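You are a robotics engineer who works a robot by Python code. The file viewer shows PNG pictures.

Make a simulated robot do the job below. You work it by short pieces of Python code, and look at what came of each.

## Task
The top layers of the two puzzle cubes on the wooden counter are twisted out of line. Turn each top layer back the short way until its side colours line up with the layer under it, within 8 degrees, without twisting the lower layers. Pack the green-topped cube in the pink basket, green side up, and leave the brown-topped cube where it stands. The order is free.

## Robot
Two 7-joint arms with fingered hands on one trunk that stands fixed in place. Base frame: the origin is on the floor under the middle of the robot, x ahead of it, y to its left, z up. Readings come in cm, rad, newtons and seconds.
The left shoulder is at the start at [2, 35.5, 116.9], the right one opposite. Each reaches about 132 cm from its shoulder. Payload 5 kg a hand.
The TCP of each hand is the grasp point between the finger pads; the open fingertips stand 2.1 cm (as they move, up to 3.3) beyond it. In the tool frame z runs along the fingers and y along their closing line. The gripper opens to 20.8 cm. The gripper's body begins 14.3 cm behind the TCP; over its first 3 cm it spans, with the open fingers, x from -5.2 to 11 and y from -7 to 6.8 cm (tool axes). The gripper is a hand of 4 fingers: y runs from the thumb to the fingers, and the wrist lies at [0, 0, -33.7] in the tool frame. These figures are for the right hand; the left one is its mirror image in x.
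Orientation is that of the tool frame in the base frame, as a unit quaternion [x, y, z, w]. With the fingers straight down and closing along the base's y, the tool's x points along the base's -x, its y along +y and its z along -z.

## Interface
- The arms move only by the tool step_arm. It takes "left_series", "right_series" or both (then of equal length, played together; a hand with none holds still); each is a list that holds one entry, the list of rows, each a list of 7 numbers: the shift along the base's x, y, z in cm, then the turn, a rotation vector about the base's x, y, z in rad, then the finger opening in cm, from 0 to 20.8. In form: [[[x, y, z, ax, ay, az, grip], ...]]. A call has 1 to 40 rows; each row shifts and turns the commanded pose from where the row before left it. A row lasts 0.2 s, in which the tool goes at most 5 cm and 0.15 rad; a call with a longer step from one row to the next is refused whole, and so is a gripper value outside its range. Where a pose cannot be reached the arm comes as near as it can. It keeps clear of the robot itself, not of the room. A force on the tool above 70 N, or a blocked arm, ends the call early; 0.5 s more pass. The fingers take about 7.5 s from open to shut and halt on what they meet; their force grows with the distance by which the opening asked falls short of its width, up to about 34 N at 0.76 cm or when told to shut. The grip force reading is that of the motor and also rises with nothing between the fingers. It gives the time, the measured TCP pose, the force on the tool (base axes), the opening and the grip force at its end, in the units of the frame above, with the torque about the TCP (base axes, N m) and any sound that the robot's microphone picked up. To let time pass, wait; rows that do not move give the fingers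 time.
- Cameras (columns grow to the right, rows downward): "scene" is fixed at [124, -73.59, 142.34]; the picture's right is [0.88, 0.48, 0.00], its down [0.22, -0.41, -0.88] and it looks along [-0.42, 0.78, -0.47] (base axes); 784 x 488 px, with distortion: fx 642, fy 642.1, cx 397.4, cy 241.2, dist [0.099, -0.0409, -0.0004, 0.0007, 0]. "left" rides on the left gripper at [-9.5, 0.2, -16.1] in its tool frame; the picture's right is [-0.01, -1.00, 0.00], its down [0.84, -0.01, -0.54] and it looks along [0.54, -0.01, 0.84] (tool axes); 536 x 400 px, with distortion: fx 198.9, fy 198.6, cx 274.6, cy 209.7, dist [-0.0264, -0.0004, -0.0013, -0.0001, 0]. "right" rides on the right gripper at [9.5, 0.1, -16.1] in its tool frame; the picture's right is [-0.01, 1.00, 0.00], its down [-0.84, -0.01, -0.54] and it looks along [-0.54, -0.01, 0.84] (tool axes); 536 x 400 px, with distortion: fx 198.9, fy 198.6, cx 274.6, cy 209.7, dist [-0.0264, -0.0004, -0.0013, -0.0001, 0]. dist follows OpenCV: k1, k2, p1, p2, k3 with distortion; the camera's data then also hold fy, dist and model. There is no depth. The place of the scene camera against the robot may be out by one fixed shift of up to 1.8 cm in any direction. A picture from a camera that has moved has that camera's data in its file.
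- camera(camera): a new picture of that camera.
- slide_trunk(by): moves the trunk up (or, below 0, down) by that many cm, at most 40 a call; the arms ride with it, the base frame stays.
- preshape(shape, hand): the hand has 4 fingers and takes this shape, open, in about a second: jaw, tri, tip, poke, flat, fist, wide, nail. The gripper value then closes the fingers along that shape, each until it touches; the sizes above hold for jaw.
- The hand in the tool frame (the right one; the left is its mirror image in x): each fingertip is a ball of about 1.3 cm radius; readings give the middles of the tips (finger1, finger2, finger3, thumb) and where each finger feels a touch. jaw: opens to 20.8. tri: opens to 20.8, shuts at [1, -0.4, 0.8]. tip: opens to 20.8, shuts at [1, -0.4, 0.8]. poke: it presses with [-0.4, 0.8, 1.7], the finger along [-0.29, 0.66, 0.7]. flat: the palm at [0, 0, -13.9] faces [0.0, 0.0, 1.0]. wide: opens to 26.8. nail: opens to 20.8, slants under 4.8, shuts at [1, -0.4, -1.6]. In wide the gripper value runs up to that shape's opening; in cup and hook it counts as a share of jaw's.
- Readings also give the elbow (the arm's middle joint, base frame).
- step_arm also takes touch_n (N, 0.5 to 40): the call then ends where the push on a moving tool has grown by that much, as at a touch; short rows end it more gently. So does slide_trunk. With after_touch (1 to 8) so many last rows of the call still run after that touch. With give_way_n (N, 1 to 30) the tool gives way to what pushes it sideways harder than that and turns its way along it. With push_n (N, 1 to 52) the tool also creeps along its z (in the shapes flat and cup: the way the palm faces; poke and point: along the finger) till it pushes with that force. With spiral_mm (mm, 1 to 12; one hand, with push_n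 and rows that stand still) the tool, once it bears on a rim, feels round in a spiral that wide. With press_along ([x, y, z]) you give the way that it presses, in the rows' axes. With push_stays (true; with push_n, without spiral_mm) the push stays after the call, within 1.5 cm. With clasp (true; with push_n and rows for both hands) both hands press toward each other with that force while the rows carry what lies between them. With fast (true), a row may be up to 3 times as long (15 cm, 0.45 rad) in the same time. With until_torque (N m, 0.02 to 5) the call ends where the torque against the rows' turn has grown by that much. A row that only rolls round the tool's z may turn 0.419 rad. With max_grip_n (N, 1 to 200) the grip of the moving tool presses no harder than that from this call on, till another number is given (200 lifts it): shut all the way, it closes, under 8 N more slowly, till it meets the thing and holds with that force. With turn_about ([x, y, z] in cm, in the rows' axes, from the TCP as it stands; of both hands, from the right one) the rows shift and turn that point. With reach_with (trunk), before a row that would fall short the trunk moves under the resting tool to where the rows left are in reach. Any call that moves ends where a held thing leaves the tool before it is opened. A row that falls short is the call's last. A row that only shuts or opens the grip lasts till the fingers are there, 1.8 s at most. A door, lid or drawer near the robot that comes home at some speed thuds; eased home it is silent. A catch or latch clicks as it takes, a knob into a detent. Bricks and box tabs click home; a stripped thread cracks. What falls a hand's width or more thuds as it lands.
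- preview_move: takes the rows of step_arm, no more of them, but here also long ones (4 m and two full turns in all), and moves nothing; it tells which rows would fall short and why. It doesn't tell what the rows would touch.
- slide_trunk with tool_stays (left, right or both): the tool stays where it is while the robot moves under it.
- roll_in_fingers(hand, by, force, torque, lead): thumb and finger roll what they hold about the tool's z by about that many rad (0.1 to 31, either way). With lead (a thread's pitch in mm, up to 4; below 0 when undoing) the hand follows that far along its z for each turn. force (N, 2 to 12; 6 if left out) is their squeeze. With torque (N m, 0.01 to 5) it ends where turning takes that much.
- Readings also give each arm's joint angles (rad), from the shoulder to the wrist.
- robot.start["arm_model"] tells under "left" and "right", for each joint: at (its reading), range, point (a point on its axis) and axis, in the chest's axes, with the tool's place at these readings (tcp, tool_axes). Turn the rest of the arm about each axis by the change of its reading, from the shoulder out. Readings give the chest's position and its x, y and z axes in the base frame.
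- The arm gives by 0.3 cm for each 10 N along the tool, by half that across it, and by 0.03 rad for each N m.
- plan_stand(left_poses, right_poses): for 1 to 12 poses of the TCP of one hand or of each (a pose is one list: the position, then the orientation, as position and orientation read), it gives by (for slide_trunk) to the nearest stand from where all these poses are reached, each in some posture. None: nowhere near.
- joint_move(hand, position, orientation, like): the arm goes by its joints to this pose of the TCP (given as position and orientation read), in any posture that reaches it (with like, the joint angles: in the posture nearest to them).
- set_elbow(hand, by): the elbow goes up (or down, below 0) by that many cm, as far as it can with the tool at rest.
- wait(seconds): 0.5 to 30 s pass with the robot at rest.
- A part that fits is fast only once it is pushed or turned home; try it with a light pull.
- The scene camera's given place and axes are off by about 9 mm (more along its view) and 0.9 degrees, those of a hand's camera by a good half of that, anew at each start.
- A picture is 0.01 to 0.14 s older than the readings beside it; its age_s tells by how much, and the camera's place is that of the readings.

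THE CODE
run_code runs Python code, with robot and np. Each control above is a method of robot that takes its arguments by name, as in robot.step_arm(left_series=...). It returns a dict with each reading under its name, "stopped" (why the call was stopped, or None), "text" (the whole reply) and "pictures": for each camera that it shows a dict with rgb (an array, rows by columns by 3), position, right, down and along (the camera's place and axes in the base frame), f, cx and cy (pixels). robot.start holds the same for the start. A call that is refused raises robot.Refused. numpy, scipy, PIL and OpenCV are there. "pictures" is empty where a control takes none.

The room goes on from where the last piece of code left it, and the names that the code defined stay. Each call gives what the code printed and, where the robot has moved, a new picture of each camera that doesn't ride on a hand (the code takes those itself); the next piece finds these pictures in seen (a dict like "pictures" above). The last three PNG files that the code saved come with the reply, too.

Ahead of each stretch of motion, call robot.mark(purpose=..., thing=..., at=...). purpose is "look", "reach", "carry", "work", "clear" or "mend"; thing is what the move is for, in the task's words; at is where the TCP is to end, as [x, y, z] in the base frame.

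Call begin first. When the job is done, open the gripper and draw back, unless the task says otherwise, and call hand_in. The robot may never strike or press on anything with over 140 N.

Request:
begin()

```text
The code runs in /workdir/runs/start0.
clock: 0.0
left_position: [44.03, 15.3, 117.42]
left_orientation: [-0.001, 1.0, 0.001, 0.0]
left_force: [-0.5, -0.4, 0.8]
left_torque: [-0.01, -0.01, -0.02]
left_grip_width: 20.78
left_finger_force: 0.0
left_shape: jaw
left_fingertips: [[-2.95, 11.66, 0.79], [2.89, 11.66, 0.78], [2.91, -11.72, 0.75], [-2.88, -11.77, 0.78]]
left_joint angles: [1.895, 0.539, -1.157, 2.035, -1.031, 1.93, 0.086]
left_elbow: [44.76, 58.63, 132.78]
right_position: [72.54, -28.59, 125.48]
right_orientation: [0.001, 1.0, 0.0, 0.0]
right_force: [-0.8, -0.1, -0.5]
right_torque: [0.02, 0.01, 0.02]
right_grip_width: 20.77
right_finger_force: 0.1
right_shape: jaw
right_fingertips: [[2.88, 11.64, 0.93], [-2.91, 11.57, 0.87], [-2.97, -11.63, 0.81], [2.87, -11.7, 0.84]]
right_joint angles: [2.091, 0.538, -1.534, 1.306, -1.199, 1.967, 2.423]
right_elbow: [41.99, -58.17, 139.66]
trunk travel left (down, up): [-54.7, 7.4]
chest position: [-0.0, 0.11, 116.94]
chest axes: [[1.0, 0.0, -0.0017], [0.0, 1.0, 0.0], [0.0017, 0.0, 1.0]]
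at 0 s; pictures: scene
```

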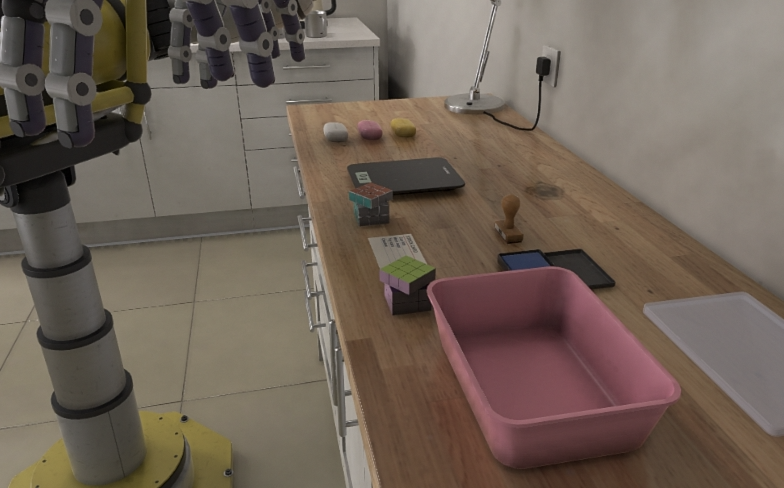

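```python
from PIL import Image
import cv2
print(robot.start.keys())
print(robot.start['arm_model'])
P={}
for c in ['scene','left','right']:
    r=robot.camera(camera=c)
    p=r['pictures'][c]; P[c]=p
    print(c,{k:v for k,v in p.items() if k!='rgb'})
Image.fromarray(P['left']['rgb']).resize((1072,800),Image.LANCZOS).save('l.png')
Image.fromarray(P['right']['rgb']).resize((1072,800),Image.LANCZOS).save('r.png')
Image.fromarray(P['scene']['rgb'][165:335,320:470]).resize((900,1020),Image.BICUBIC).save('s.png')
```

```text
dict_keys(['stopped', 'text', 'clock', 'left_position', 'left_orientation', 'left_force', 'left_torque', 'left_grip_width', 'left_finger_force', 'left_shape', 'left_fingertips', 'left_joint angles', 'left_elbow', 'right_position', 'right_orientation', 'right_force', 'right_torque', 'right_grip_width', 'right_finger_force', 'right_shape', 'right_fingertips', 'right_joint angles', 'right_elbow', 'trunk travel left (down, up)', 'chest position', 'chest axes', 'pictures', 'arm_model'])
{'left': {'at': [1.89473, 0.53913, -1.15646, 2.0354, -1.03132, 1.93068, 0.08639], 'range': [[-1.15192, 2.96706], [-0.40143, 2.56563], [-2.56563, 2.56563], [0.03491, 2.51327], [-2.86234, 2.86234], [-2.00713, 2.00713], [-3.00197, 3.00197]], 'point': [[2.01, 26.86, 0.0], [2.01, 35.53, 0.0], [14.44, 43.38, 4.18], [44.64, 58.77, 15.9], [46.66, 45.13, 22.99], [44.07, 15.31, 34.27], [44.08, 15.31, 28.77]], 'axis': [[0.0, -1.0, 0.0], [-0.3183, 0.0, 0.948], [-0.8136, -0.5133, -0.2732], [0.4873, -0.3454, -0.802], [0.0809, 0.9323, -0.3524], [0.9963, -0.0858, 0.0018], [-0.0018, 0.0003, 1.0]], 'slides': [False, False, False, False, False, False, False], 'tcp': [44.13, 15.3, 0.55], 'tool_axes': [[-1.0, -0.0005, -0.0018], [-0.0005, 1.0, -0.0003], [0.0018, -0.0003, -1.0]]}, 'right': {'at': [2.09056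, 0.53756, -1.53432, 1.30481, -1.19852, 1.96751, 2.42304], 'range': [[-1.15192, 2.96706], [-0.40143, 2.56563], [-2.56563, 2.56563], [0.03491, 2.51327], [-2.86234, 2.86234], [-2.00713, 2.00713], [-3.00197, 3.00197]], 'point': [[2.01, -26.86, 0.0], [2.01, -35.53, 0.0], [13.4, -43.36, 6.52], [41.58, -58.44, 22.8], [52.98, -50.67, 29.89], [72.4, -28.49, 42.29], [72.41, -28.49, 36.79]], 'axis': [[0.0, -1.0, 0.0], [0.4966, 0.0, -0.868], [0.7455, -0.5121, 0.4265], [-0.5125, -0.0313, 0.8581], [0.6071, 0.6935, 0.3878], [-0.7521, 0.659, -0.0012], [0.0019, 0.0004, -1.0]], 'slides': [False, False, False, False, False, False, False], 'tcp': [72.46, -28.48, 8.58], 'tool_axes': [[-1.0, 0.001, -0.0019], [0.001, 1.0, 0.0004], [0.0019, 0.0004, -1.0]]}}
scene {'position': array([124.  , -73.59, 142.34]), 'right': array([0.8772, 0.4801, 0.    ]), 'down': array([ 0.2247, -0.4106, -0.8837]), 'along': array([-0.4242,  0.7752, -0.468 ]), 'f': 642.0, 'cx': 397.4, 'cy': 241.2, 'fy': 642.1, 'dist': array([ 0.099 , -0.0409, -0.0004,  0.0007,  0.    ]), 'model': 'radial', 'age_s': 0.024}
left {'position': array([ 53.65,  15.42, 133.41]), 'right': array([ 0.0148, -0.9999,  0.0012]), 'down': array([-0.8432, -0.0118,  0.5374]), 'along': array([-0.5374, -0.009 , -0.8433]), 'f': 198.9, 'cx': 274.6, 'cy': 209.7, 'fy': 198.6, 'dist': array([-0.0264, -0.0004, -0.0013, -0.0001,  0.    ]), 'model': 'radial', 'age_s': 0.025}
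right {'position': array([ 63.01, -28.29, 141.35]), 'right': array([1.590e-02, 9.999e-01, 9.000e-04]), 'down': array([ 0.8417, -0.0138,  0.5398]), 'along': array([ 0.5397, -0.0078, -0.8418]), 'f': 198.9, 'cx': 274.6, 'cy': 209.7, 'fy': 198.6, 'dist': array([-0.0264, -0.0004, -0.0013, -0.0001,  0.    ]), 'model': 'radial', 'age_s': 0.036}
at 0 s; pictures: l.png, r.png, s.png
```

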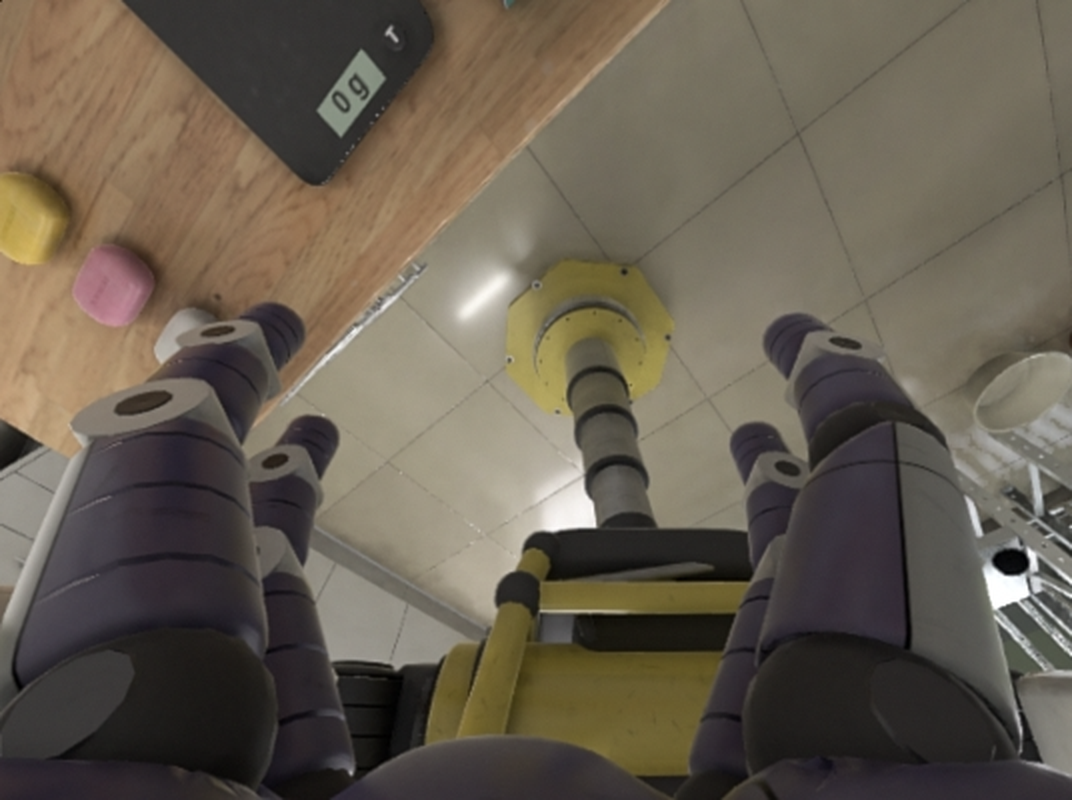

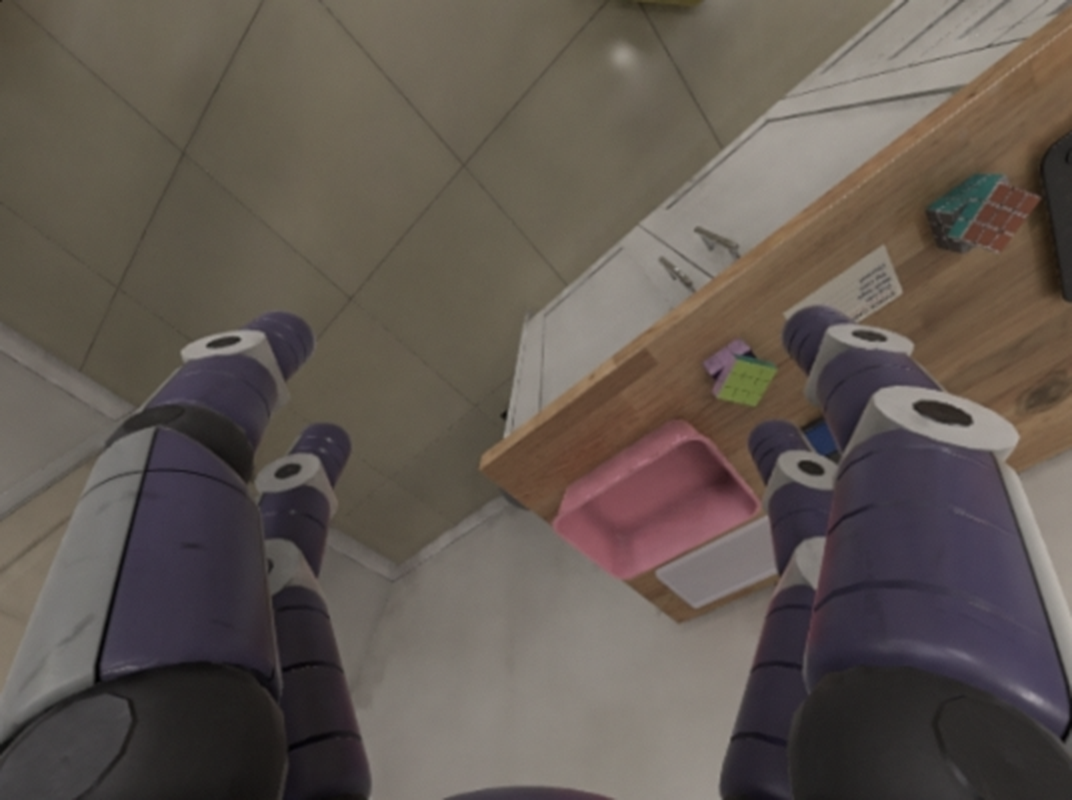

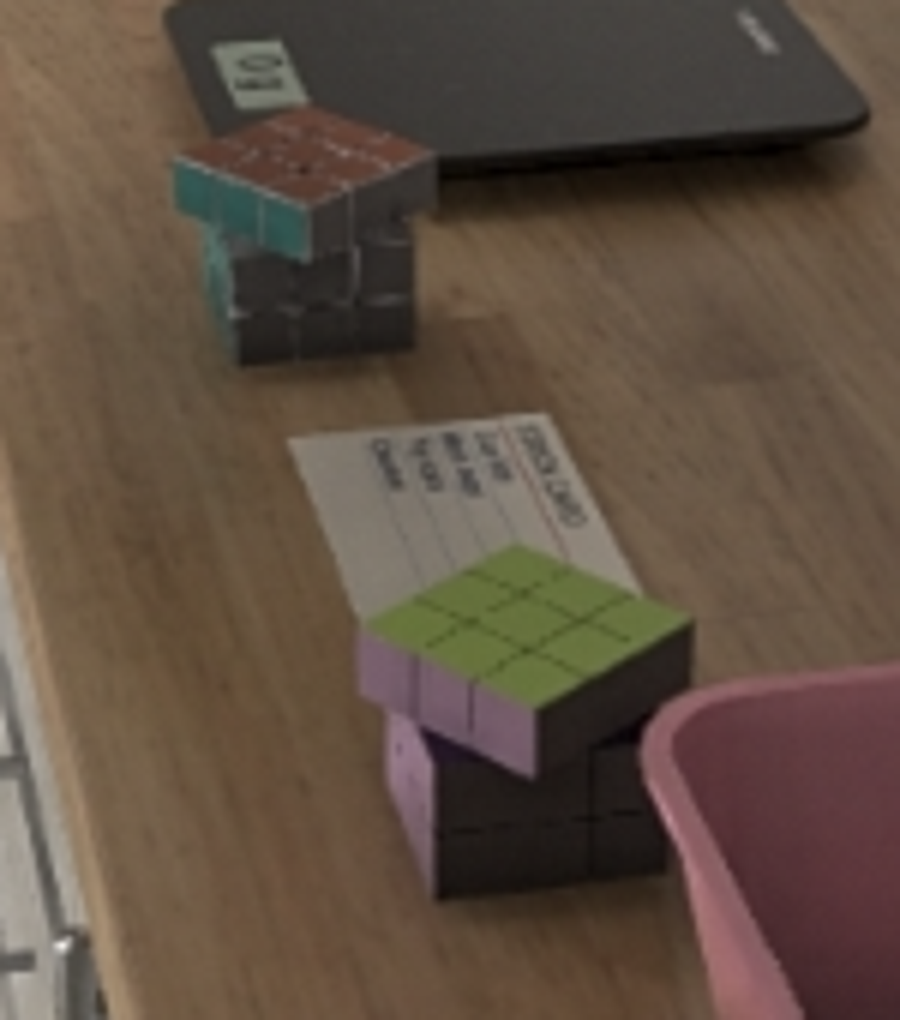

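```python
from scipy.spatial.transform import Rotation as Rot
from scipy.optimize import least_squares
from PIL import ImageDraw
def Kmat(p): return np.array([[p['f'],0,p['cx']],[0,p['fy'],p['cy']],[0,0,1.]])
def Rc(p): return np.array([p['right'],p['down'],p['along']])
def ray(p,u,v):
    x=cv2.undistortPoints(np.array([[[u,v]]],float),Kmat(p),np.array(p['dist'],float))[0,0]
    d=Rc(p).T@np.array([x[0],x[1],1]); return d/np.linalg.norm(d)
def proj(p,X):
    X=np.atleast_2d(np.array(X,float)); c=(X-p['position'])@Rc(p).T
    return cv2.projectPoints(c,np.zeros(3),np.zeros(3),Kmat(p),np.array(p['dist'],float))[0][:,0]
def onz(p,u,v,z):
    d=ray(p,u,v); return p['position']+d*(z-p['position'][2])/d[2]
def tri(obs):
    A=np.zeros((3,3));b=np.zeros(3)
    for p,u,v in obs:
        d=ray(p,u,v);M=np.eye(3)-np.outer(d,d);A+=M;b+=M@p['position']
    X=np.linalg.solve(A,b)
    return X,[np.linalg.norm(np.cross(X-p['position'],ray(p,u,v))) for p,u,v in obs]
def avg(c,n=8):
    ims=[]
    for i in range(n):
        p=robot.camera(camera=c)['pictures'][c]; ims.append(p['rgb'].astype(float))
    p=dict(p); p['rgb']=np.clip(np.mean(ims,0),0,255).astype(np.uint8); return p
def crop(p,x0,y0,x1,y1,s,name=None,gamma=0.7,lines=None,ticks=True):
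    a=(255*(p['rgb'][y0:y1,x0:x1]/255.)**gamma).astype(np.uint8)
    im=Image.fromarray(a).resize(((x1-x0)*s,(y1-y0)*s),Image.BICUBIC); d=ImageDraw.Draw(im)
    if ticks:
        for x in range((x0+9)//10*10,x1,10):
            d.line([((x-x0+.5)*s,0),((x-x0+.5)*s,8)],fill='yellow'); d.text(((x-x0+.5)*s+2,8),str(x),fill='yellow')
        for y in range((y0+9)//10*10,y1,10):
            d.line([(0,(y-y0+.5)*s),(8,(y-y0+.5)*s)],fill='yellow'); d.text((10,(y-y0+.5)*s-4),str(y),fill='yellow')
    for L,col in (lines or []):
        uv=proj(p,L); d.line([((u-x0+.5)*s,(v-y0+.5)*s) for u,v in uv],fill=col)
    if name: im.save(name)
    return im
for c in P: P[c]=avg(c)
P0=dict(P)
def cat(ims,name):
    W=sum(i.width for i in ims);H=max(i.height for i in ims);o=Image.new('RGB',(W,H));x=0
    for i in ims:o.paste(i,(x,0));x+=i.width
    o.save(name)
cat([crop(P['scene'],340,170,400,240,10),crop(P['scene'],372,248,442,322,10)],'s.png')
cat([crop(P['right'],455,75,525,135,10),crop(P['right'],340,160,400,220,10)],'r.png')
```

```text
at 0 s; pictures: s.png, r.png
```

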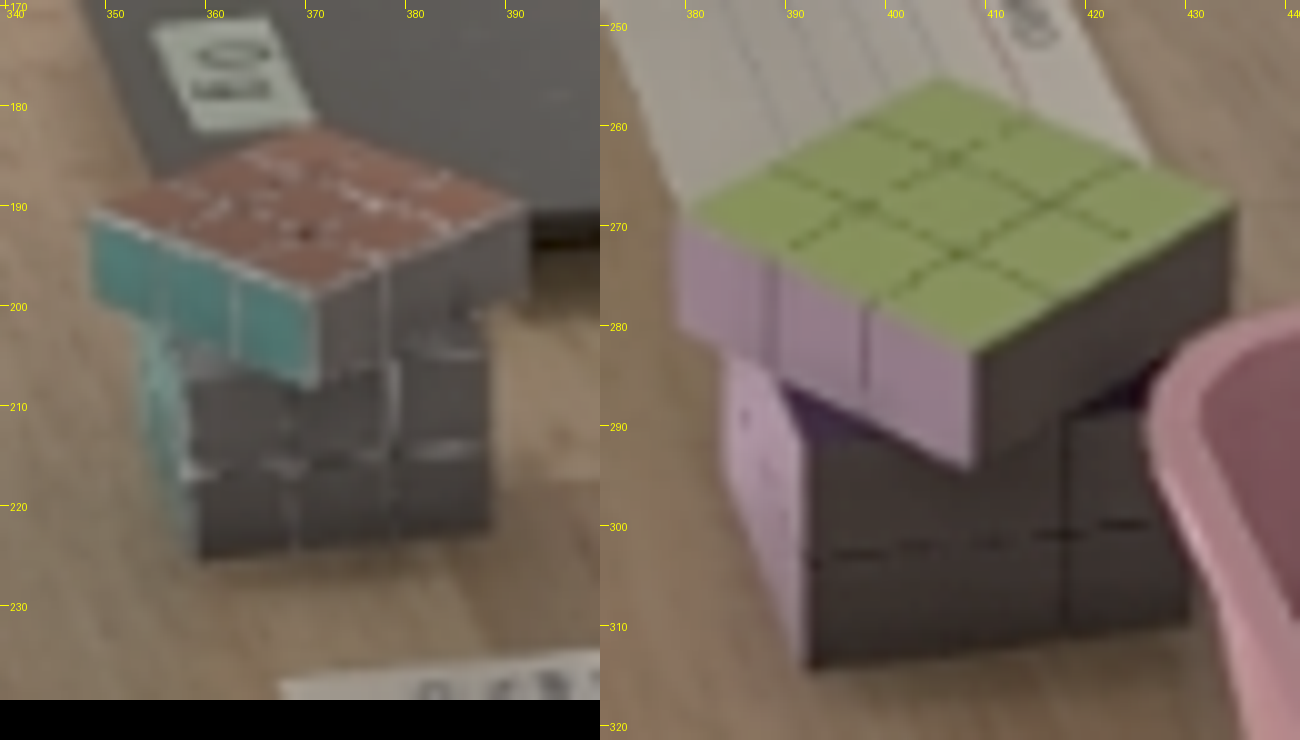

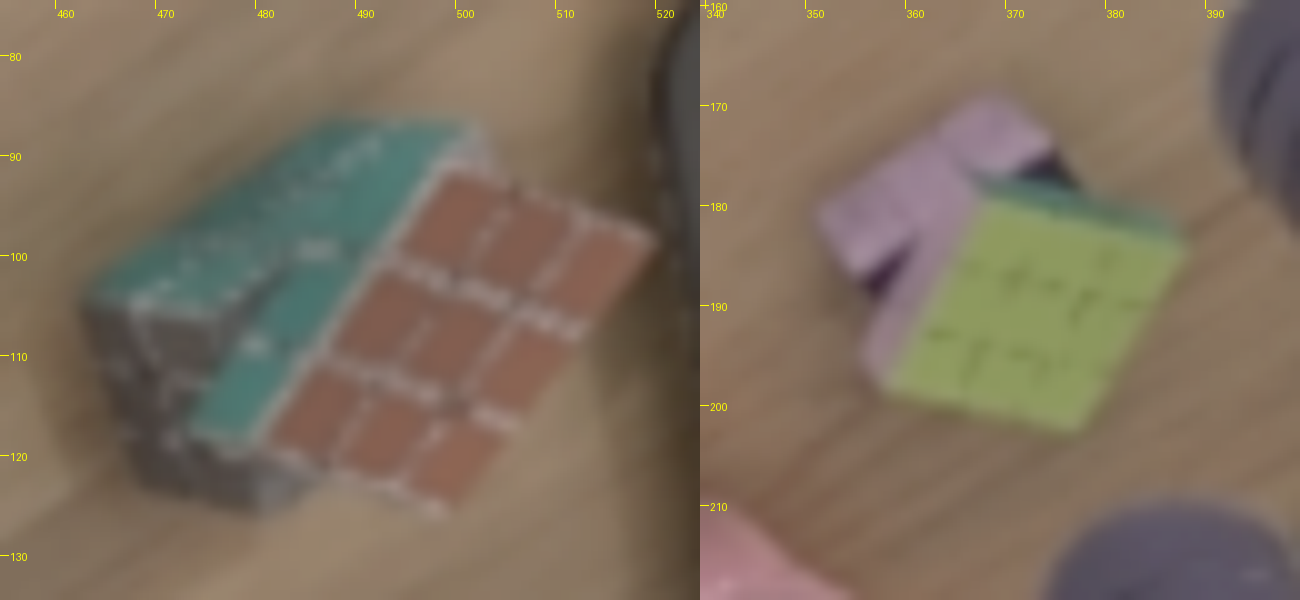

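```python
S,Rr=P['scene'],P['right']
# corner ids: 0=(-,-) near-left, 1=(+,-), 2=(+,+), 3=(-,+); -x face = teal / lilac
CS=np.array([[-1,-1],[1,-1],[1,1],[-1,1]])*.5
def corner(m,layer,i,h):
    x,y,z0,s,a0,a1=m; a=a1 if layer=='t' else a0
    c=CS[i]*s; return np.array([x+c[0]*np.cos(a)-c[1]*np.sin(a),y+c[0]*np.sin(a)+c[1]*np.cos(a),z0+h*s/3])
obB=[(S,'t',3,3,348.3,190.2),(S,'t',0,3,370.9,198.8),(S,'t',1,3,392.5,190),(S,'t',2,3,370.7,181.9),(S,'b',0,0,359.2,225.5),(S,'b',1,0,388.7,223),(S,'t',0,2,370.9,208.3),
(Rr,'t',3,3,499.3,91),(Rr,'t',0,3,480.3,118.5),(Rr,'t',1,3,499.5,126.2),(Rr,'t',2,3,520.2,98.3),(Rr,'b',0,0,462.5,104.2),(Rr,'b',1,0,468.5,123.5),(Rr,'b',3,0,487,86.5)]
obG=[(S,'t',3,3,379.2,268.3),(S,'t',0,3,409,282.7),(S,'t',1,3,435.2,267.5),(S,'t',2,3,406,255),(S,'b',0,0,392.1,314.5),(S,'b',1,0,430.5,309.7),(S,'b',3,0,383.9,295.5),
(Rr,'t',3,3,368,179),(Rr,'t',0,3,357.7,198.3),(Rr,'t',1,3,377.5,203),(Rr,'t',2,3,388.5,184),(Rr,'b',0,0,351,180.5),(Rr,'b',3,0,368.5,168.3)]
np.set_printoptions(precision=2,suppress=True,linewidth=160)
for ob in (obB,obG):
    for o in ob:
        if o[0] is S:
            for q in ob:
                if q[0] is Rr and q[1:4]==o[1:4]: print(o[1:4],*tri([(S,*o[4:]),(Rr,*q[4:])]))
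    f=lambda m:np.concatenate([proj(o[0],corner(m,*o[1:4]))[0]-o[4:] for o in ob])
    r=least_squares(f,[75,0,90,5.7,.6,1.3]); print(r.x[:4],np.degrees(r.x[4:]),r.fun)
def pert(p,d):
    q=dict(p); R=Rot.from_rotvec(d[3:]); q['position']=p['position']+d[:3]
    for k in('right','down','along'): q[k]=R.apply(p[k])
    return q
def f(x):
    mB=[x[0],x[1],x[2],x[3],x[4],x[5]];mG=[x[6],x[7],x[2],x[8],x[9],x[10]]
    S2=pert(S,x[11:17]);R2=pert(Rr,x[17:23]);o=[]
    for m,ob in((mB,obB),(mG,obG)):
        for q in ob:o.append((proj(S2 if q[0] is S else R2,corner(m,*q[1:4]))[0]-q[4:])/.5)
    o+= [x[11:14]/.9,x[14:17]/.009,x[17:20]/.3,x[20:23]/.005]
    return np.concatenate(o)
r=least_squares(f,[70,15,90,5.7,.6,1.3,85,-5,5.7,.6,1.3]+[0]*12); x=r.x
mB=x[:6].copy();mG=np.array([x[6],x[7],x[2],x[8],x[9],x[10]])
print(mB[:4],np.degrees(mB[4:]),mG[:4],np.degrees(mG[4:]),x[11:],r.cost)
S2=pert(S,x[11:17]);R2=pert(Rr,x[17:23])
```

```text
('t', 3, 3) [64.15 17.42 95.64] [np.float64(0.268208173653155), np.float64(0.2682081736531335)]
('t', 0, 3) [69.51 16.37 95.41] [np.float64(0.17424598006375616), np.float64(0.1742459800637471)]
('t', 1, 3) [71.03 21.63 95.49] [np.float64(0.2181888815919631), np.float64(0.21818888159195396)]
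('t', 2, 3) [65.42 23.21 95.39] [np.float64(0.22086363360993586), np.float64(0.2208636336099442)]
('b', 0, 0) [67.21 15.83 89.76] [np.float64(0.17350883089789604), np.float64(0.17350883089792174)]
('b', 1, 0) [71.46 19.36 89.79] [np.float64(0.20823684025733072), np.float64(0.2082368402573181)]
[67.47 19.73 89.76  5.64] [40.11 75.39] [ 1.36 -0.59  0.35 -0.55  0.55 -0.87  0.81 -0.89  0.11 -0.61  0.79 -0.79  0.55 -0.48 -0.64 -1.44 -1.08 -0.58 -0.49 -1.18 -1.19 -0.43 -0.79 -0.83 -0.69 -0.61
 -0.24 -0.52]
('t', 3, 3) [83.56 -5.25 95.85] [np.float64(0.08713132543305711), np.float64(0.08713132543305488)]
('t', 0, 3) [89.1  -6.64 95.81] [np.float64(0.10953648818346974), np.float64(0.109536488183464)]
('t', 1, 3) [90.51 -1.1  95.88] [np.float64(0.005207524997893917), np.float64(0.005207524997879327)]
('t', 2, 3) [85.    0.33 95.75] [np.float64(0.011125205578887834), np.float64(0.011125205578902689)]
('b', 0, 0) [86.61 -7.   89.96] [np.float64(0.095668124639777), np.float64(0.0956681246397906)]
('b', 3, 0) [83.02 -2.92 89.84] [np.float64(0.010766938188401272), np.float64(0.010766938188368146)]
[87.02 -3.13 90.09  5.7 ] [41.91 75.81] [-0.23  0.62 -0.45  0.47 -0.08  0.38 -0.29 -0.27  0.16  0.57  0.23  0.24 -0.05 -1.49  0.38  0.12  0.49  0.21  0.04 -0.25  0.16 -0.06 -0.26  1.04  0.36  0.22]
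[67.59 19.31 90.59  5.6 ] [41.03 75.72] [86.92 -3.25 90.59  5.67] [41.58 75.68] [-0.42 -0.55 -0.7   0.01  0.   -0.01  0.05  0.06  0.08 -0.   -0.    0.  ] 13.677109144131588
at 0 s; pictures: none, as the robot has not moved
```

```python
crop(P['scene'],410,250,700,480,4,'s.png')
crop(P['right'],230,190,400,320,6,'r.png')
crop(P['scene'],0,0,320,160,4,'h.png')
zc=90.3
for uv in [(288,106),(310,215),(345,350),(378,485)]: print('edge',onz(S2,*uv,zc))
for uv in [(242,233),(330,177),(530,22)]: print('edgeR',onz(R2,*uv,zc))
for uv in [(348,165),(443,157),(465,183),(357,193)]: print('scale',onz(S2,*uv,zc+2))
for uv in [(498,255),(582,249),(615,284)]: print('pad',onz(S2,*uv,zc+1))
print('stamp',onz(S2,509,238,zc))
```

```text
edge [ 6.89 74.61 90.3 ]
edge [56.44 15.41 90.3 ]
edge [ 84.96 -17.    90.3 ]
edge [ 99.77 -34.02  90.3 ]
edgeR [105.14 -39.53  90.3 ]
edgeR [ 85.47 -13.12  90.3 ]
edgeR [52.07 23.15 90.3 ]
scale [51.28 37.15 92.3 ]
scale [67.33 51.68 92.3 ]
scale [77.79 39.7  92.3 ]
scale [61.18 24.78 92.3 ]
pad [93.97 15.56 91.3 ]
pad [105.42  24.19  91.3 ]
pad [112.54  15.26  91.3 ]
stamp [92.85 24.21 90.3 ]
at 0 s; pictures: s.png, r.png, h.png
```

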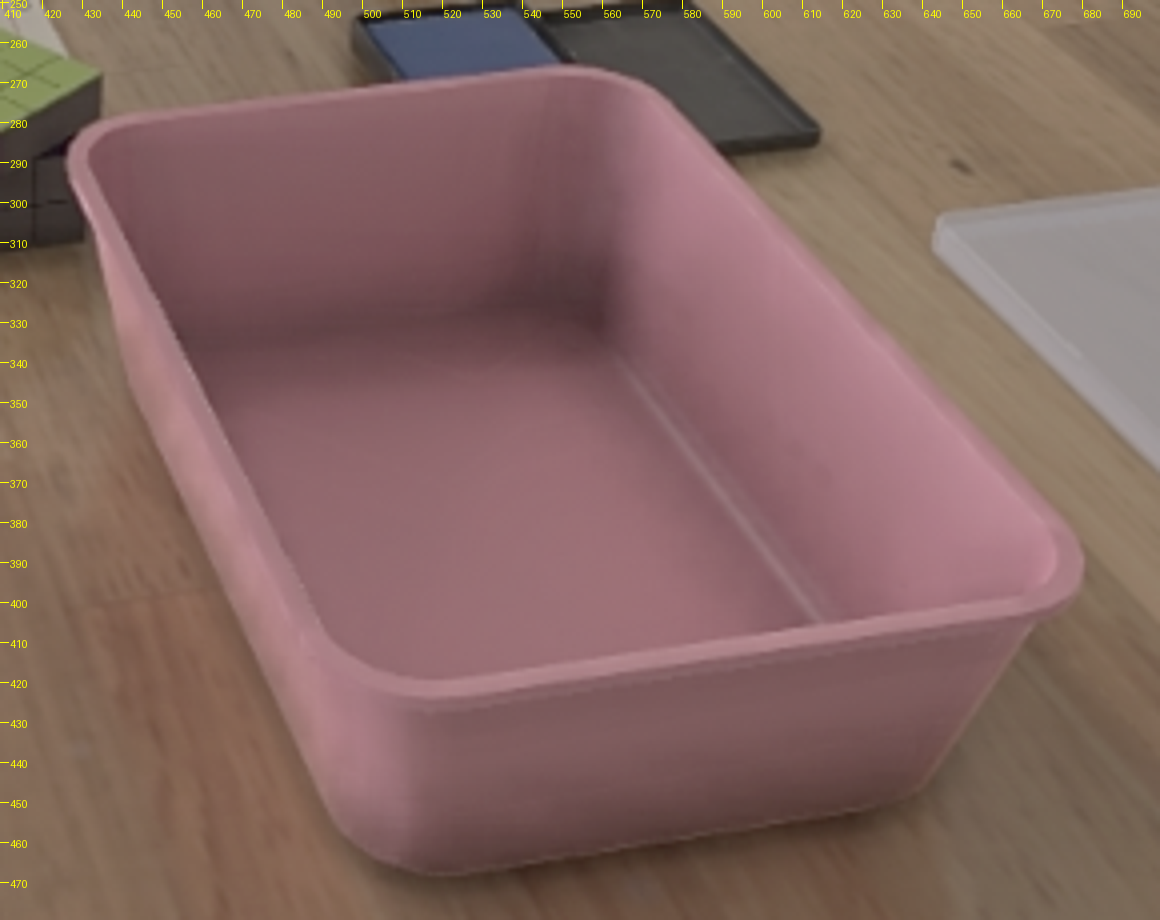

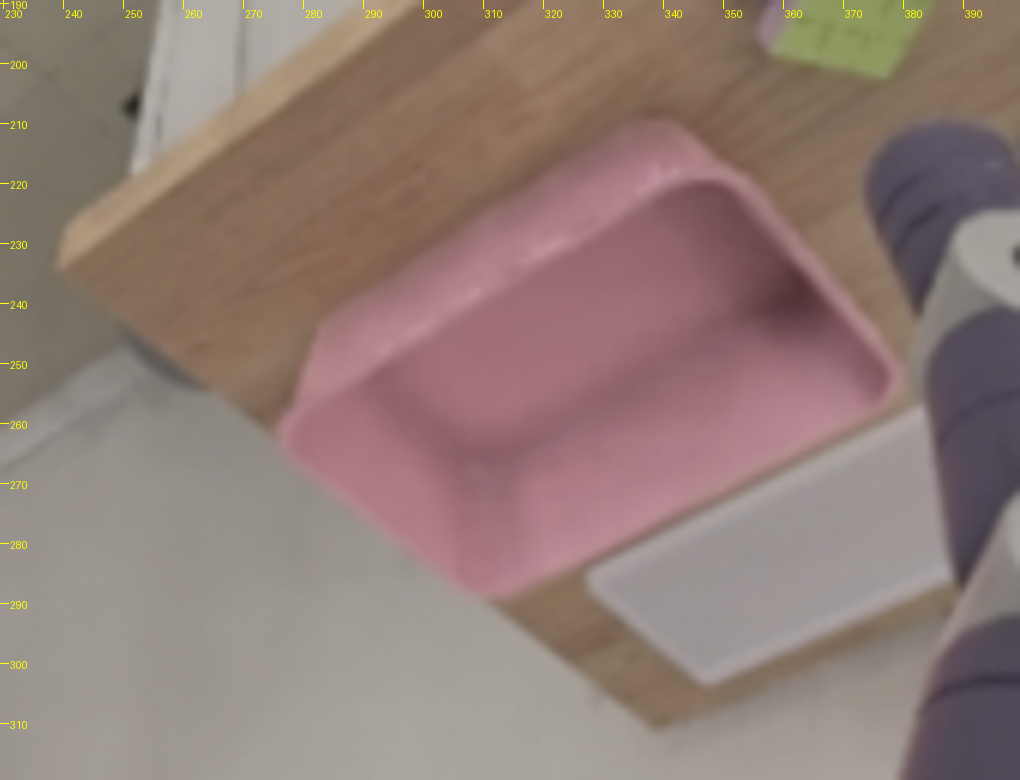

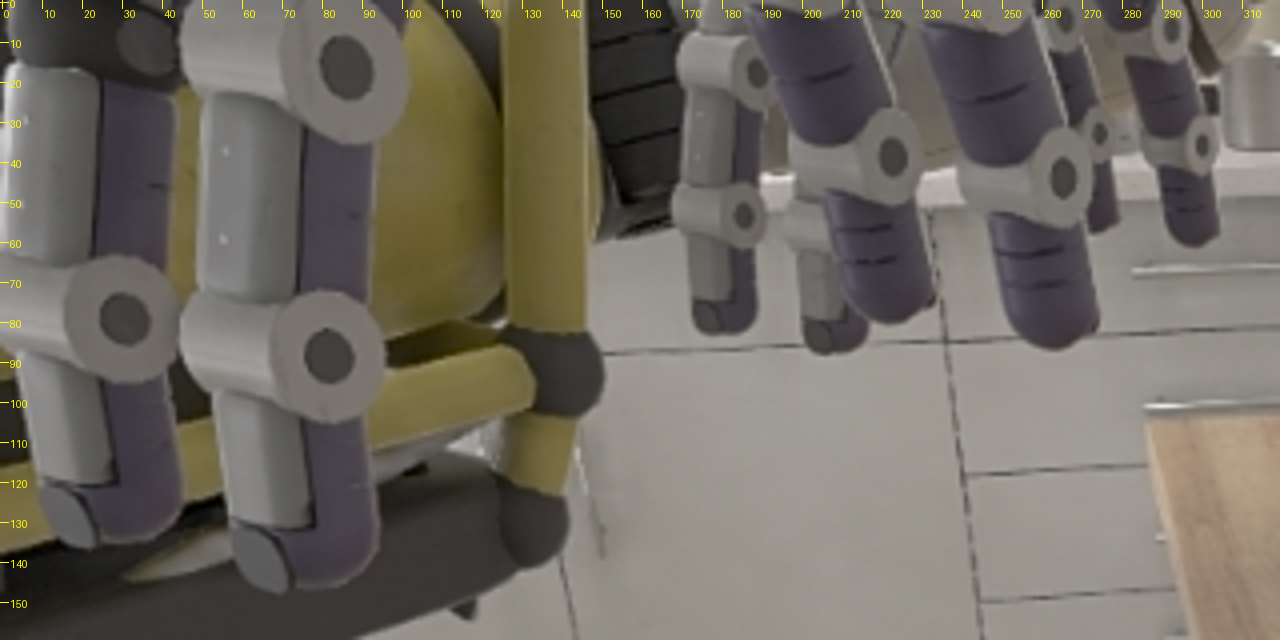

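```python
ya=np.radians(41.2); U=np.array([np.cos(ya),np.sin(ya),0]); V=np.array([-np.sin(ya),np.cos(ya),0]); Z=np.array([0,0,1.])
def uvz(X): return np.array([X@U,X@V,X[2]])
BK=[]
for a,b in [((423,280),(349,213)),((568,264),(383,255)),((690,398),(309,292)),((493,426),(272,261))]:
    X,e=tri([(S2,*a),(R2,*b)]);BK.append(X);print(X,uvz(X),e[0])
BK=np.array(BK);print('centre',BK.mean(0),uvz(BK.mean(0)))
print('B',uvz(mB[:3]),'G',uvz(mG[:3]),'edge',uvz(np.array([84.96,-17,90])),uvz(np.array([56.44,15.41,90])),uvz(np.array([85.47,-13.12,90])))
for q in ([51.28,37.15],[67.33,51.68],[77.79,39.7],[61.18,24.78]): print('scale',uvz(np.array(q+[92])))
for uv in [(500,470),(640,450)]: print('bottom',uvz(onz(S2,*uv,90.5)))
st=robot.start
for h in('left','right'):
    R=Rot.from_quat(st[h+'_orientation']); T=R.apply(st[h+'_fingertips'])+st[h+'_position']
    print(h,proj(S,T),proj(S2,T),proj(P[h],T))
print(st['text'])
```

```text
[92.12 -9.06 98.67] [ 63.34 -67.49  98.67] 0.19401650290665487
[107.55   4.22  98.75] [ 83.7  -67.67  98.75] 0.07934835537175063
[124.96 -16.93  99.02] [ 82.87 -95.05  99.02] 0.012842114032929968
[109.62 -29.54  98.63] [ 63.02 -94.43  98.63] 0.06832504410557928
centre [108.56 -12.83  98.77] [ 73.23 -81.16  98.77]
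B [ 63.57 -29.99  90.59] G [ 63.26 -59.7   90.59] edge [ 52.73 -68.75  90.  ] [ 52.62 -25.58  90.  ] [ 55.67 -66.17  90.  ]
scale [63.05 -5.83 92.  ]
scale [84.7  -5.46 92.  ]
scale [ 84.68 -21.37  92.  ]
scale [ 62.36 -21.65  92.  ]
bottom [ 65.15 -92.32  90.5 ]
bottom [ 80.53 -92.75  90.5 ]
left [[295.35  51.27]
 [270.6   47.91]
 [180.23  72.88]
 [207.11  77.68]] [[295.19  55.85]
 [270.42  52.6 ]
 [180.55  76.78]
 [207.53  81.43]] [[144.52 170.64]
 [163.06 223.2 ]
 [384.05 225.36]
 [403.87 174.23]]
right [[220.76  70.56]
 [260.02  76.52]
 [ 79.09 133.3 ]
 [ 31.57 122.75]] [[222.66  72.46]
 [262.09  78.15]
 [ 82.5  132.61]
 [ 34.54 122.48]] [[401.89 169.47]
 [383.49 221.96]
 [163.56 225.3 ]
 [142.79 173.44]]
clock: 0.0
left_position: [44.03, 15.3, 117.42]
left_orientation: [-0.001, 1.0, 0.001, 0.0]
left_force: [-0.5, -0.4, 0.8]
left_torque: [-0.01, -0.01, -0.02]
left_grip_width: 20.78
left_finger_force: 0.0
left_shape: jaw
left_fingertips: [[-2.95, 11.66, 0.79], [2.89, 11.66, 0.78], [2.91, -11.72, 0.75], [-2.88, -11.77, 0.78]]
left_joint angles: [1.895, 0.539, -1.157, 2.035, -1.031, 1.93, 0.086]
left_elbow: [44.76, 58.63, 132.78]
right_position: [72.54, -28.59, 125.48]
right_orientation: [0.001, 1.0, 0.0, 0.0]
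right_force: [-0.8, -0.1, -0.5]
right_torque: [0.02, 0.01, 0.02]
right_grip_width: 20.77
right_finger_force: 0.1
right_shape: jaw
right_fingertips: [[2.88, 11.64, 0.93], [-2.91, 11.57, 0.87], [-2.97, -11.63, 0.81], [2.87, -11.7, 0.84]]
right_joint angles: [2.091, 0.538, -1.534, 1.306, -1.199, 1.967, 2.423]
right_elbow: [41.99, -58.17, 139.66]
trunk travel left (down, up): [-54.7, 7.4]
chest position: [-0.0, 0.11, 116.94]
chest axes: [[1.0, 0.0, -0.0017], [0.0, 1.0, 0.0], [0.0017, 0.0, 1.0]]
at 0 s; pictures: none, as the robot has not moved
```

```python
robot.mark(purpose='reach',thing='lower layers of the brown-topped cube',at=[67,18.8,92.4])
r=robot.preshape(shape='tip',hand='right'); print(r['text'])
p=avg('right',3); crop(p,0,0,536,400,2,'r.png',gamma=.8,ticks=False)
```

```text
clock: 0.9
left_position: [44.04, 15.3, 117.42]
left_orientation: [-0.001, 1.0, 0.001, 0.0]
left_force: [-0.1, 0.0, 0.9]
left_torque: [0.01, -0.01, 0.02]
left_grip_width: 20.78
left_finger_force: 0.2
left_shape: jaw
left_fingertips: [[-2.95, 11.66, 0.79], [2.89, 11.66, 0.78], [2.91, -11.72, 0.75], [-2.88, -11.77, 0.78]]
left_joint angles: [1.895, 0.539, -1.157, 2.035, -1.031, 1.93, 0.086]
left_elbow: [44.76, 58.63, 132.78]
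right_position: [72.55, -28.59, 125.47]
right_orientation: [0.001, 1.0, 0.0, 0.0]
right_force: [0.5, -0.3, 0.9]
right_torque: [0.01, 0.01, 0.02]
right_grip_width: 20.77
right_finger_force: 0.0
right_shape: tip
right_fingertips: [[2.88, 11.64, 0.93], [-2.91, 11.57, 0.87], [-2.97, -11.63, 0.81], [2.87, -11.7, 0.84]]
right_joint angles: [2.091, 0.538, -1.534, 1.306, -1.199, 1.967, 2.423]
right_elbow: [41.99, -58.17, 139.66]
trunk travel left (down, up): [-54.7, 7.4]
chest position: [-0.0, 0.11, 116.94]
chest axes: [[1.0, 0.0, -0.0017], [0.0, 1.0, 0.0], [0.0017, 0.0, 1.0]]
at 1 s; pictures: scene, r.png
```

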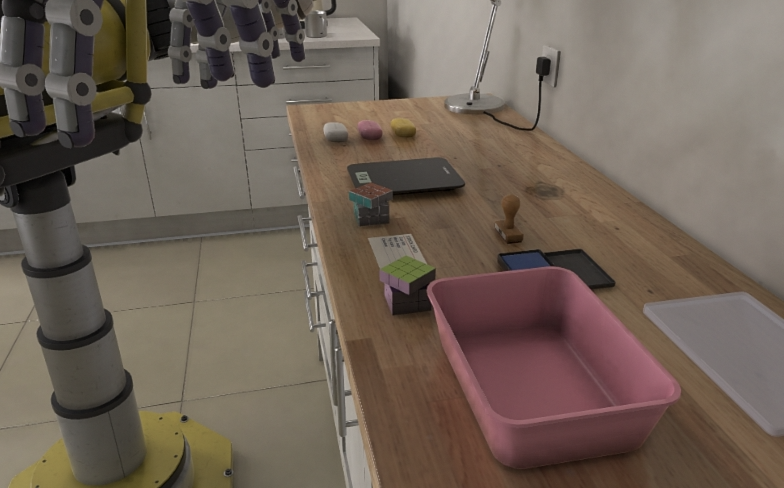

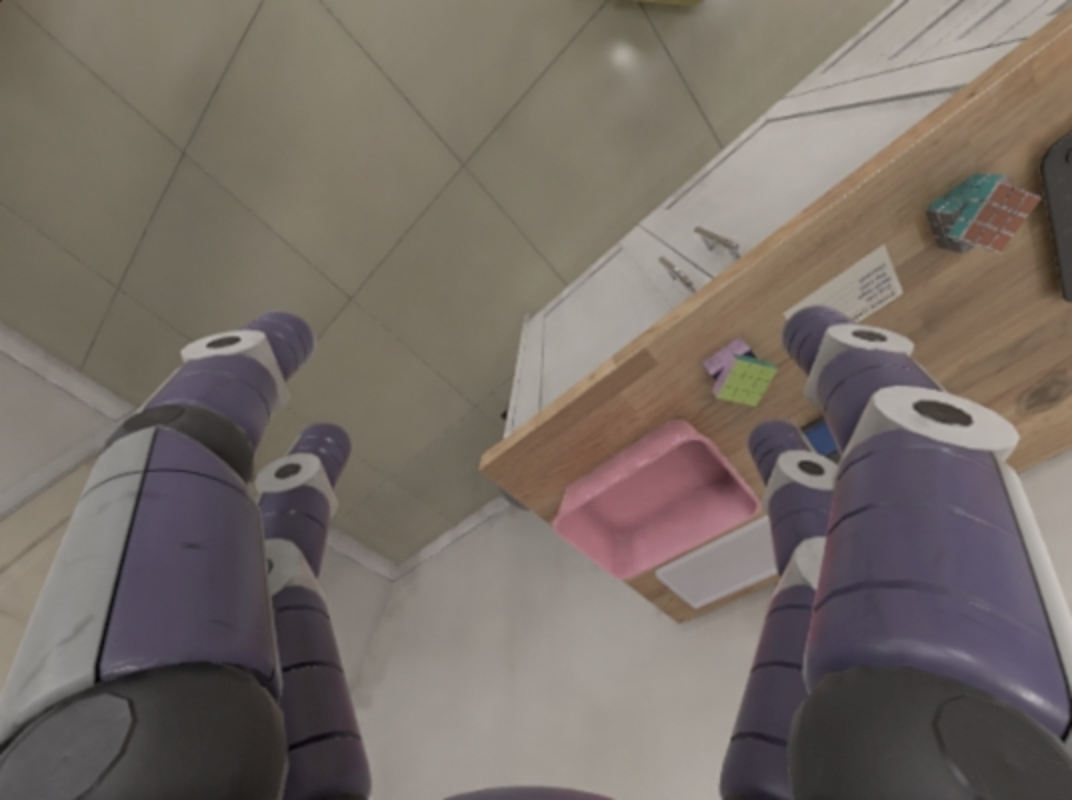

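```python
robot.mark(purpose='reach',thing='lower layers of the brown-topped cube',at=[65.8,15.0,92.6])
r=robot.preshape(shape='poke',hand='left'); print(r['text'])
p=avg('left',3); PLpoke=p; crop(p,0,0,536,400,2,'l.png',gamma=.8,ticks=False)
Spoke=avg('scene',6); crop(Spoke,150,0,330,110,6,'h.png')
```

```text
clock: 2.5
left_position: [44.04, 15.29, 117.44]
left_orientation: [-0.001, 1.0, 0.001, 0.0]
left_force: [-0.5, 1.0, 0.3]
left_torque: [0.03, -0.01, 0.02]
left_grip_width: 0.0
left_finger_force: 0.2
left_shape: poke
left_fingertips: [[-2.87, 1.89, -4.94], [2.89, 1.57, -5.04], [2.85, -1.62, -5.06], [-0.28, 0.17, 0.6]]
left_joint angles: [1.895, 0.539, -1.157, 2.035, -1.031, 1.932, 0.086]
left_elbow: [44.76, 58.63, 132.78]
right_position: [72.54, -28.6, 125.47]
right_orientation: [0.001, 1.0, 0.0, 0.0]
right_force: [0.3, -0.4, 0.0]
right_torque: [0.01, 0.0, 0.03]
right_grip_width: 20.77
right_finger_force: 0.1
right_shape: tip
right_fingertips: [[2.88, 11.64, 0.93], [-2.91, 11.57, 0.87], [-2.97, -11.63, 0.81], [2.87, -11.7, 0.84]]
right_joint angles: [2.091, 0.538, -1.534, 1.306, -1.199, 1.967, 2.423]
right_elbow: [41.99, -58.17, 139.66]
trunk travel left (down, up): [-54.7, 7.4]
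chest position: [-0.0, 0.11, 116.94]
chest axes: [[1.0, 0.0, -0.0017], [0.0, 1.0, 0.0], [0.0017, 0.0, 1.0]]
at 2 s; pictures: scene, l.png, h.png
```

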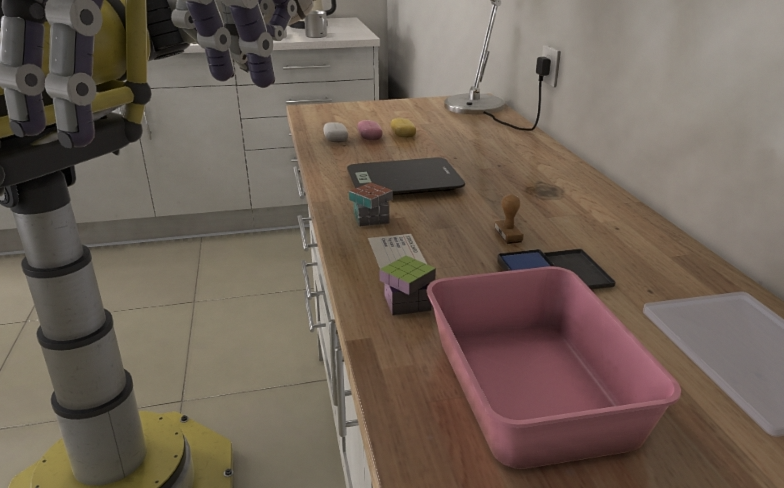

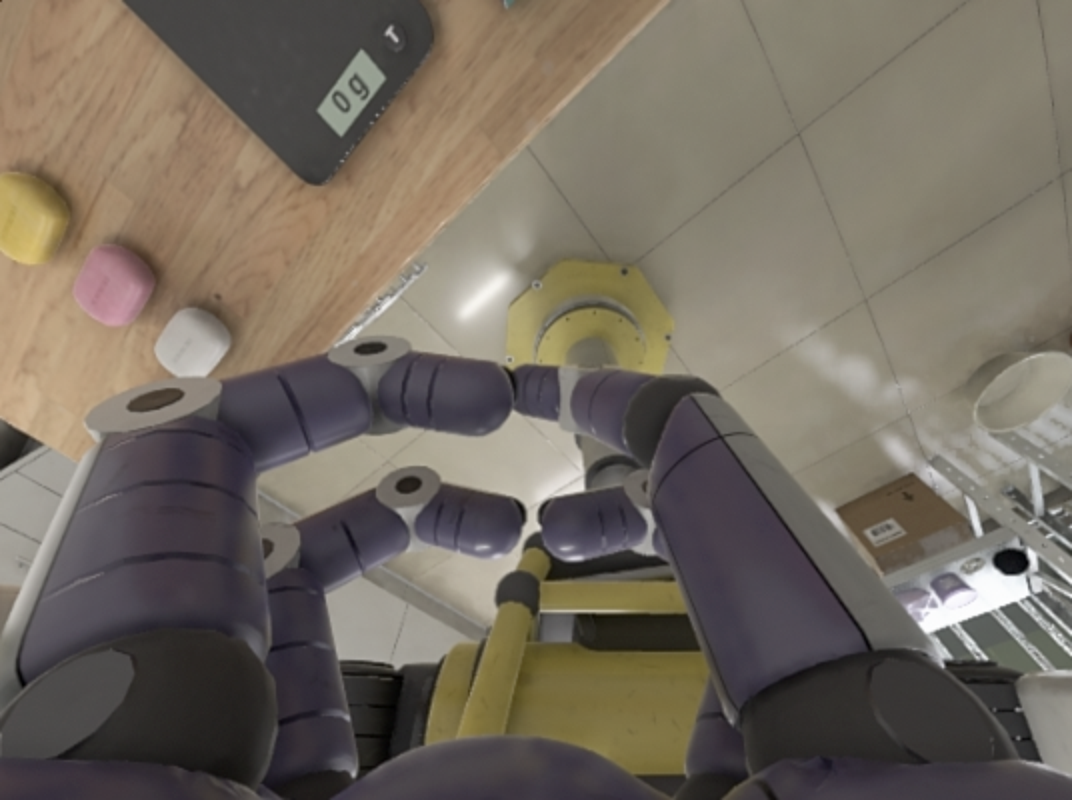

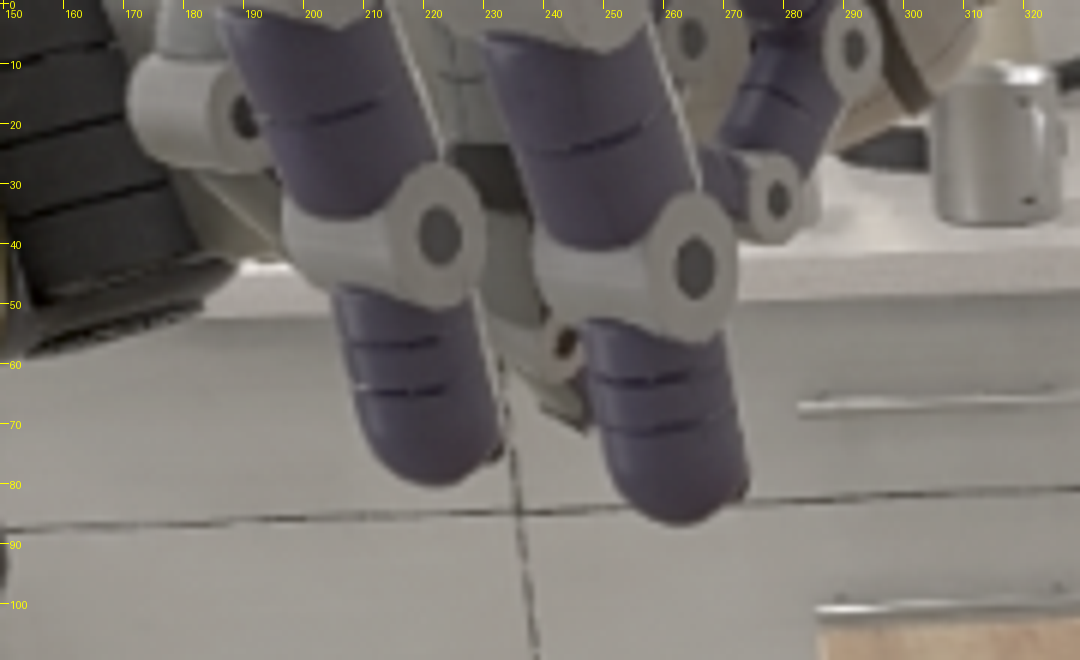

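```python
cur=r
def tool_ray(p,st,h,u,v):
    R=Rot.from_quat(st[h+'_orientation']); return R.inv().apply(p['position']-np.array(st[h+'_position'])),R.inv().apply(ray(p,u,v))
def onx(p,st,h,u,v,x):
    o,d=tool_ray(p,st,h,u,v); return o+d*(x-o[0])/d[0]
for nm,u,v,x in [('f1 dist',185,174,-4.4),('f1 mid',78,200,-4.6),('f2 dist',205,242,1.4),('f2 mid',131,273,1.2)]:
    print('poke',nm,onx(PLpoke,cur,'left',u,v,x))
for nm,u,v,x in [('f1 dist',109,165,-4.4),('f1 mid',72,201.5,-4.6),('f2 dist',137,230,1.4),('f2 mid',124,276,1.2),('th dist',422,171.5,-4.4),('f3 dist',393.5,233.5,1.4),('f1 base',70,360,-2.9),('th base',440,358,-2.9),('f2 base',155,400,2.9)]:
    print('jaw',nm,onx(P0['left'],robot.start,'left',u,v,x))
for nm,u,v,x in [('th dist',30.8,79,1.4),('th mid',36.5,11,1.3),('f3 dist',82,88.7,-4.4),('f3 mid',86,16.5,-4.6),('f1 dist',222.3,38.5,1.4),('f2 dist',265.3,44,-4.4),('f3 tip',75.5,129,-2.9),('f2 tip',260.5,73.5,-2.9)]:
    print('scene jaw',nm,onx(S,robot.start,'right',u,v,x))
```

```text
poke f1 dist [-4.4   6.07 -3.43]
poke f1 mid [-4.6  10.06 -7.39]
poke f2 dist [ 1.4   5.65 -3.73]
poke f2 mid [ 1.2   9.65 -7.16]
jaw f1 dist [-4.4  12.49 -1.76]
jaw f1 mid [-4.6  10.25 -7.54]
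jaw f2 dist [ 1.4  12.13 -2.27]
jaw f2 mid [ 1.2   9.97 -7.41]
jaw th dist [ -4.4  -10.79  -2.42]
jaw f3 dist [  1.4  -10.58  -2.46]
jaw f1 base [ -2.9    5.98 -13.7 ]
jaw th base [ -2.9   -4.88 -13.59]
jaw f2 base [  2.9    5.61 -13.21]
scene jaw th dist [  1.4  -11.62  -3.09]
scene jaw th mid [ 1.3  -9.64 -8.15]
scene jaw f3 dist [ -4.4  -11.4   -3.05]
scene jaw f3 mid [-4.6  -9.71 -8.28]
scene jaw f1 dist [ 1.4  11.02 -2.86]
scene jaw f2 dist [-4.4  11.26 -2.84]
scene jaw f3 tip [ -2.9 -11.8   0.4]
scene jaw f2 tip [-2.9  11.72  0.56]
at 2 s; pictures: none, as the robot has not moved
```

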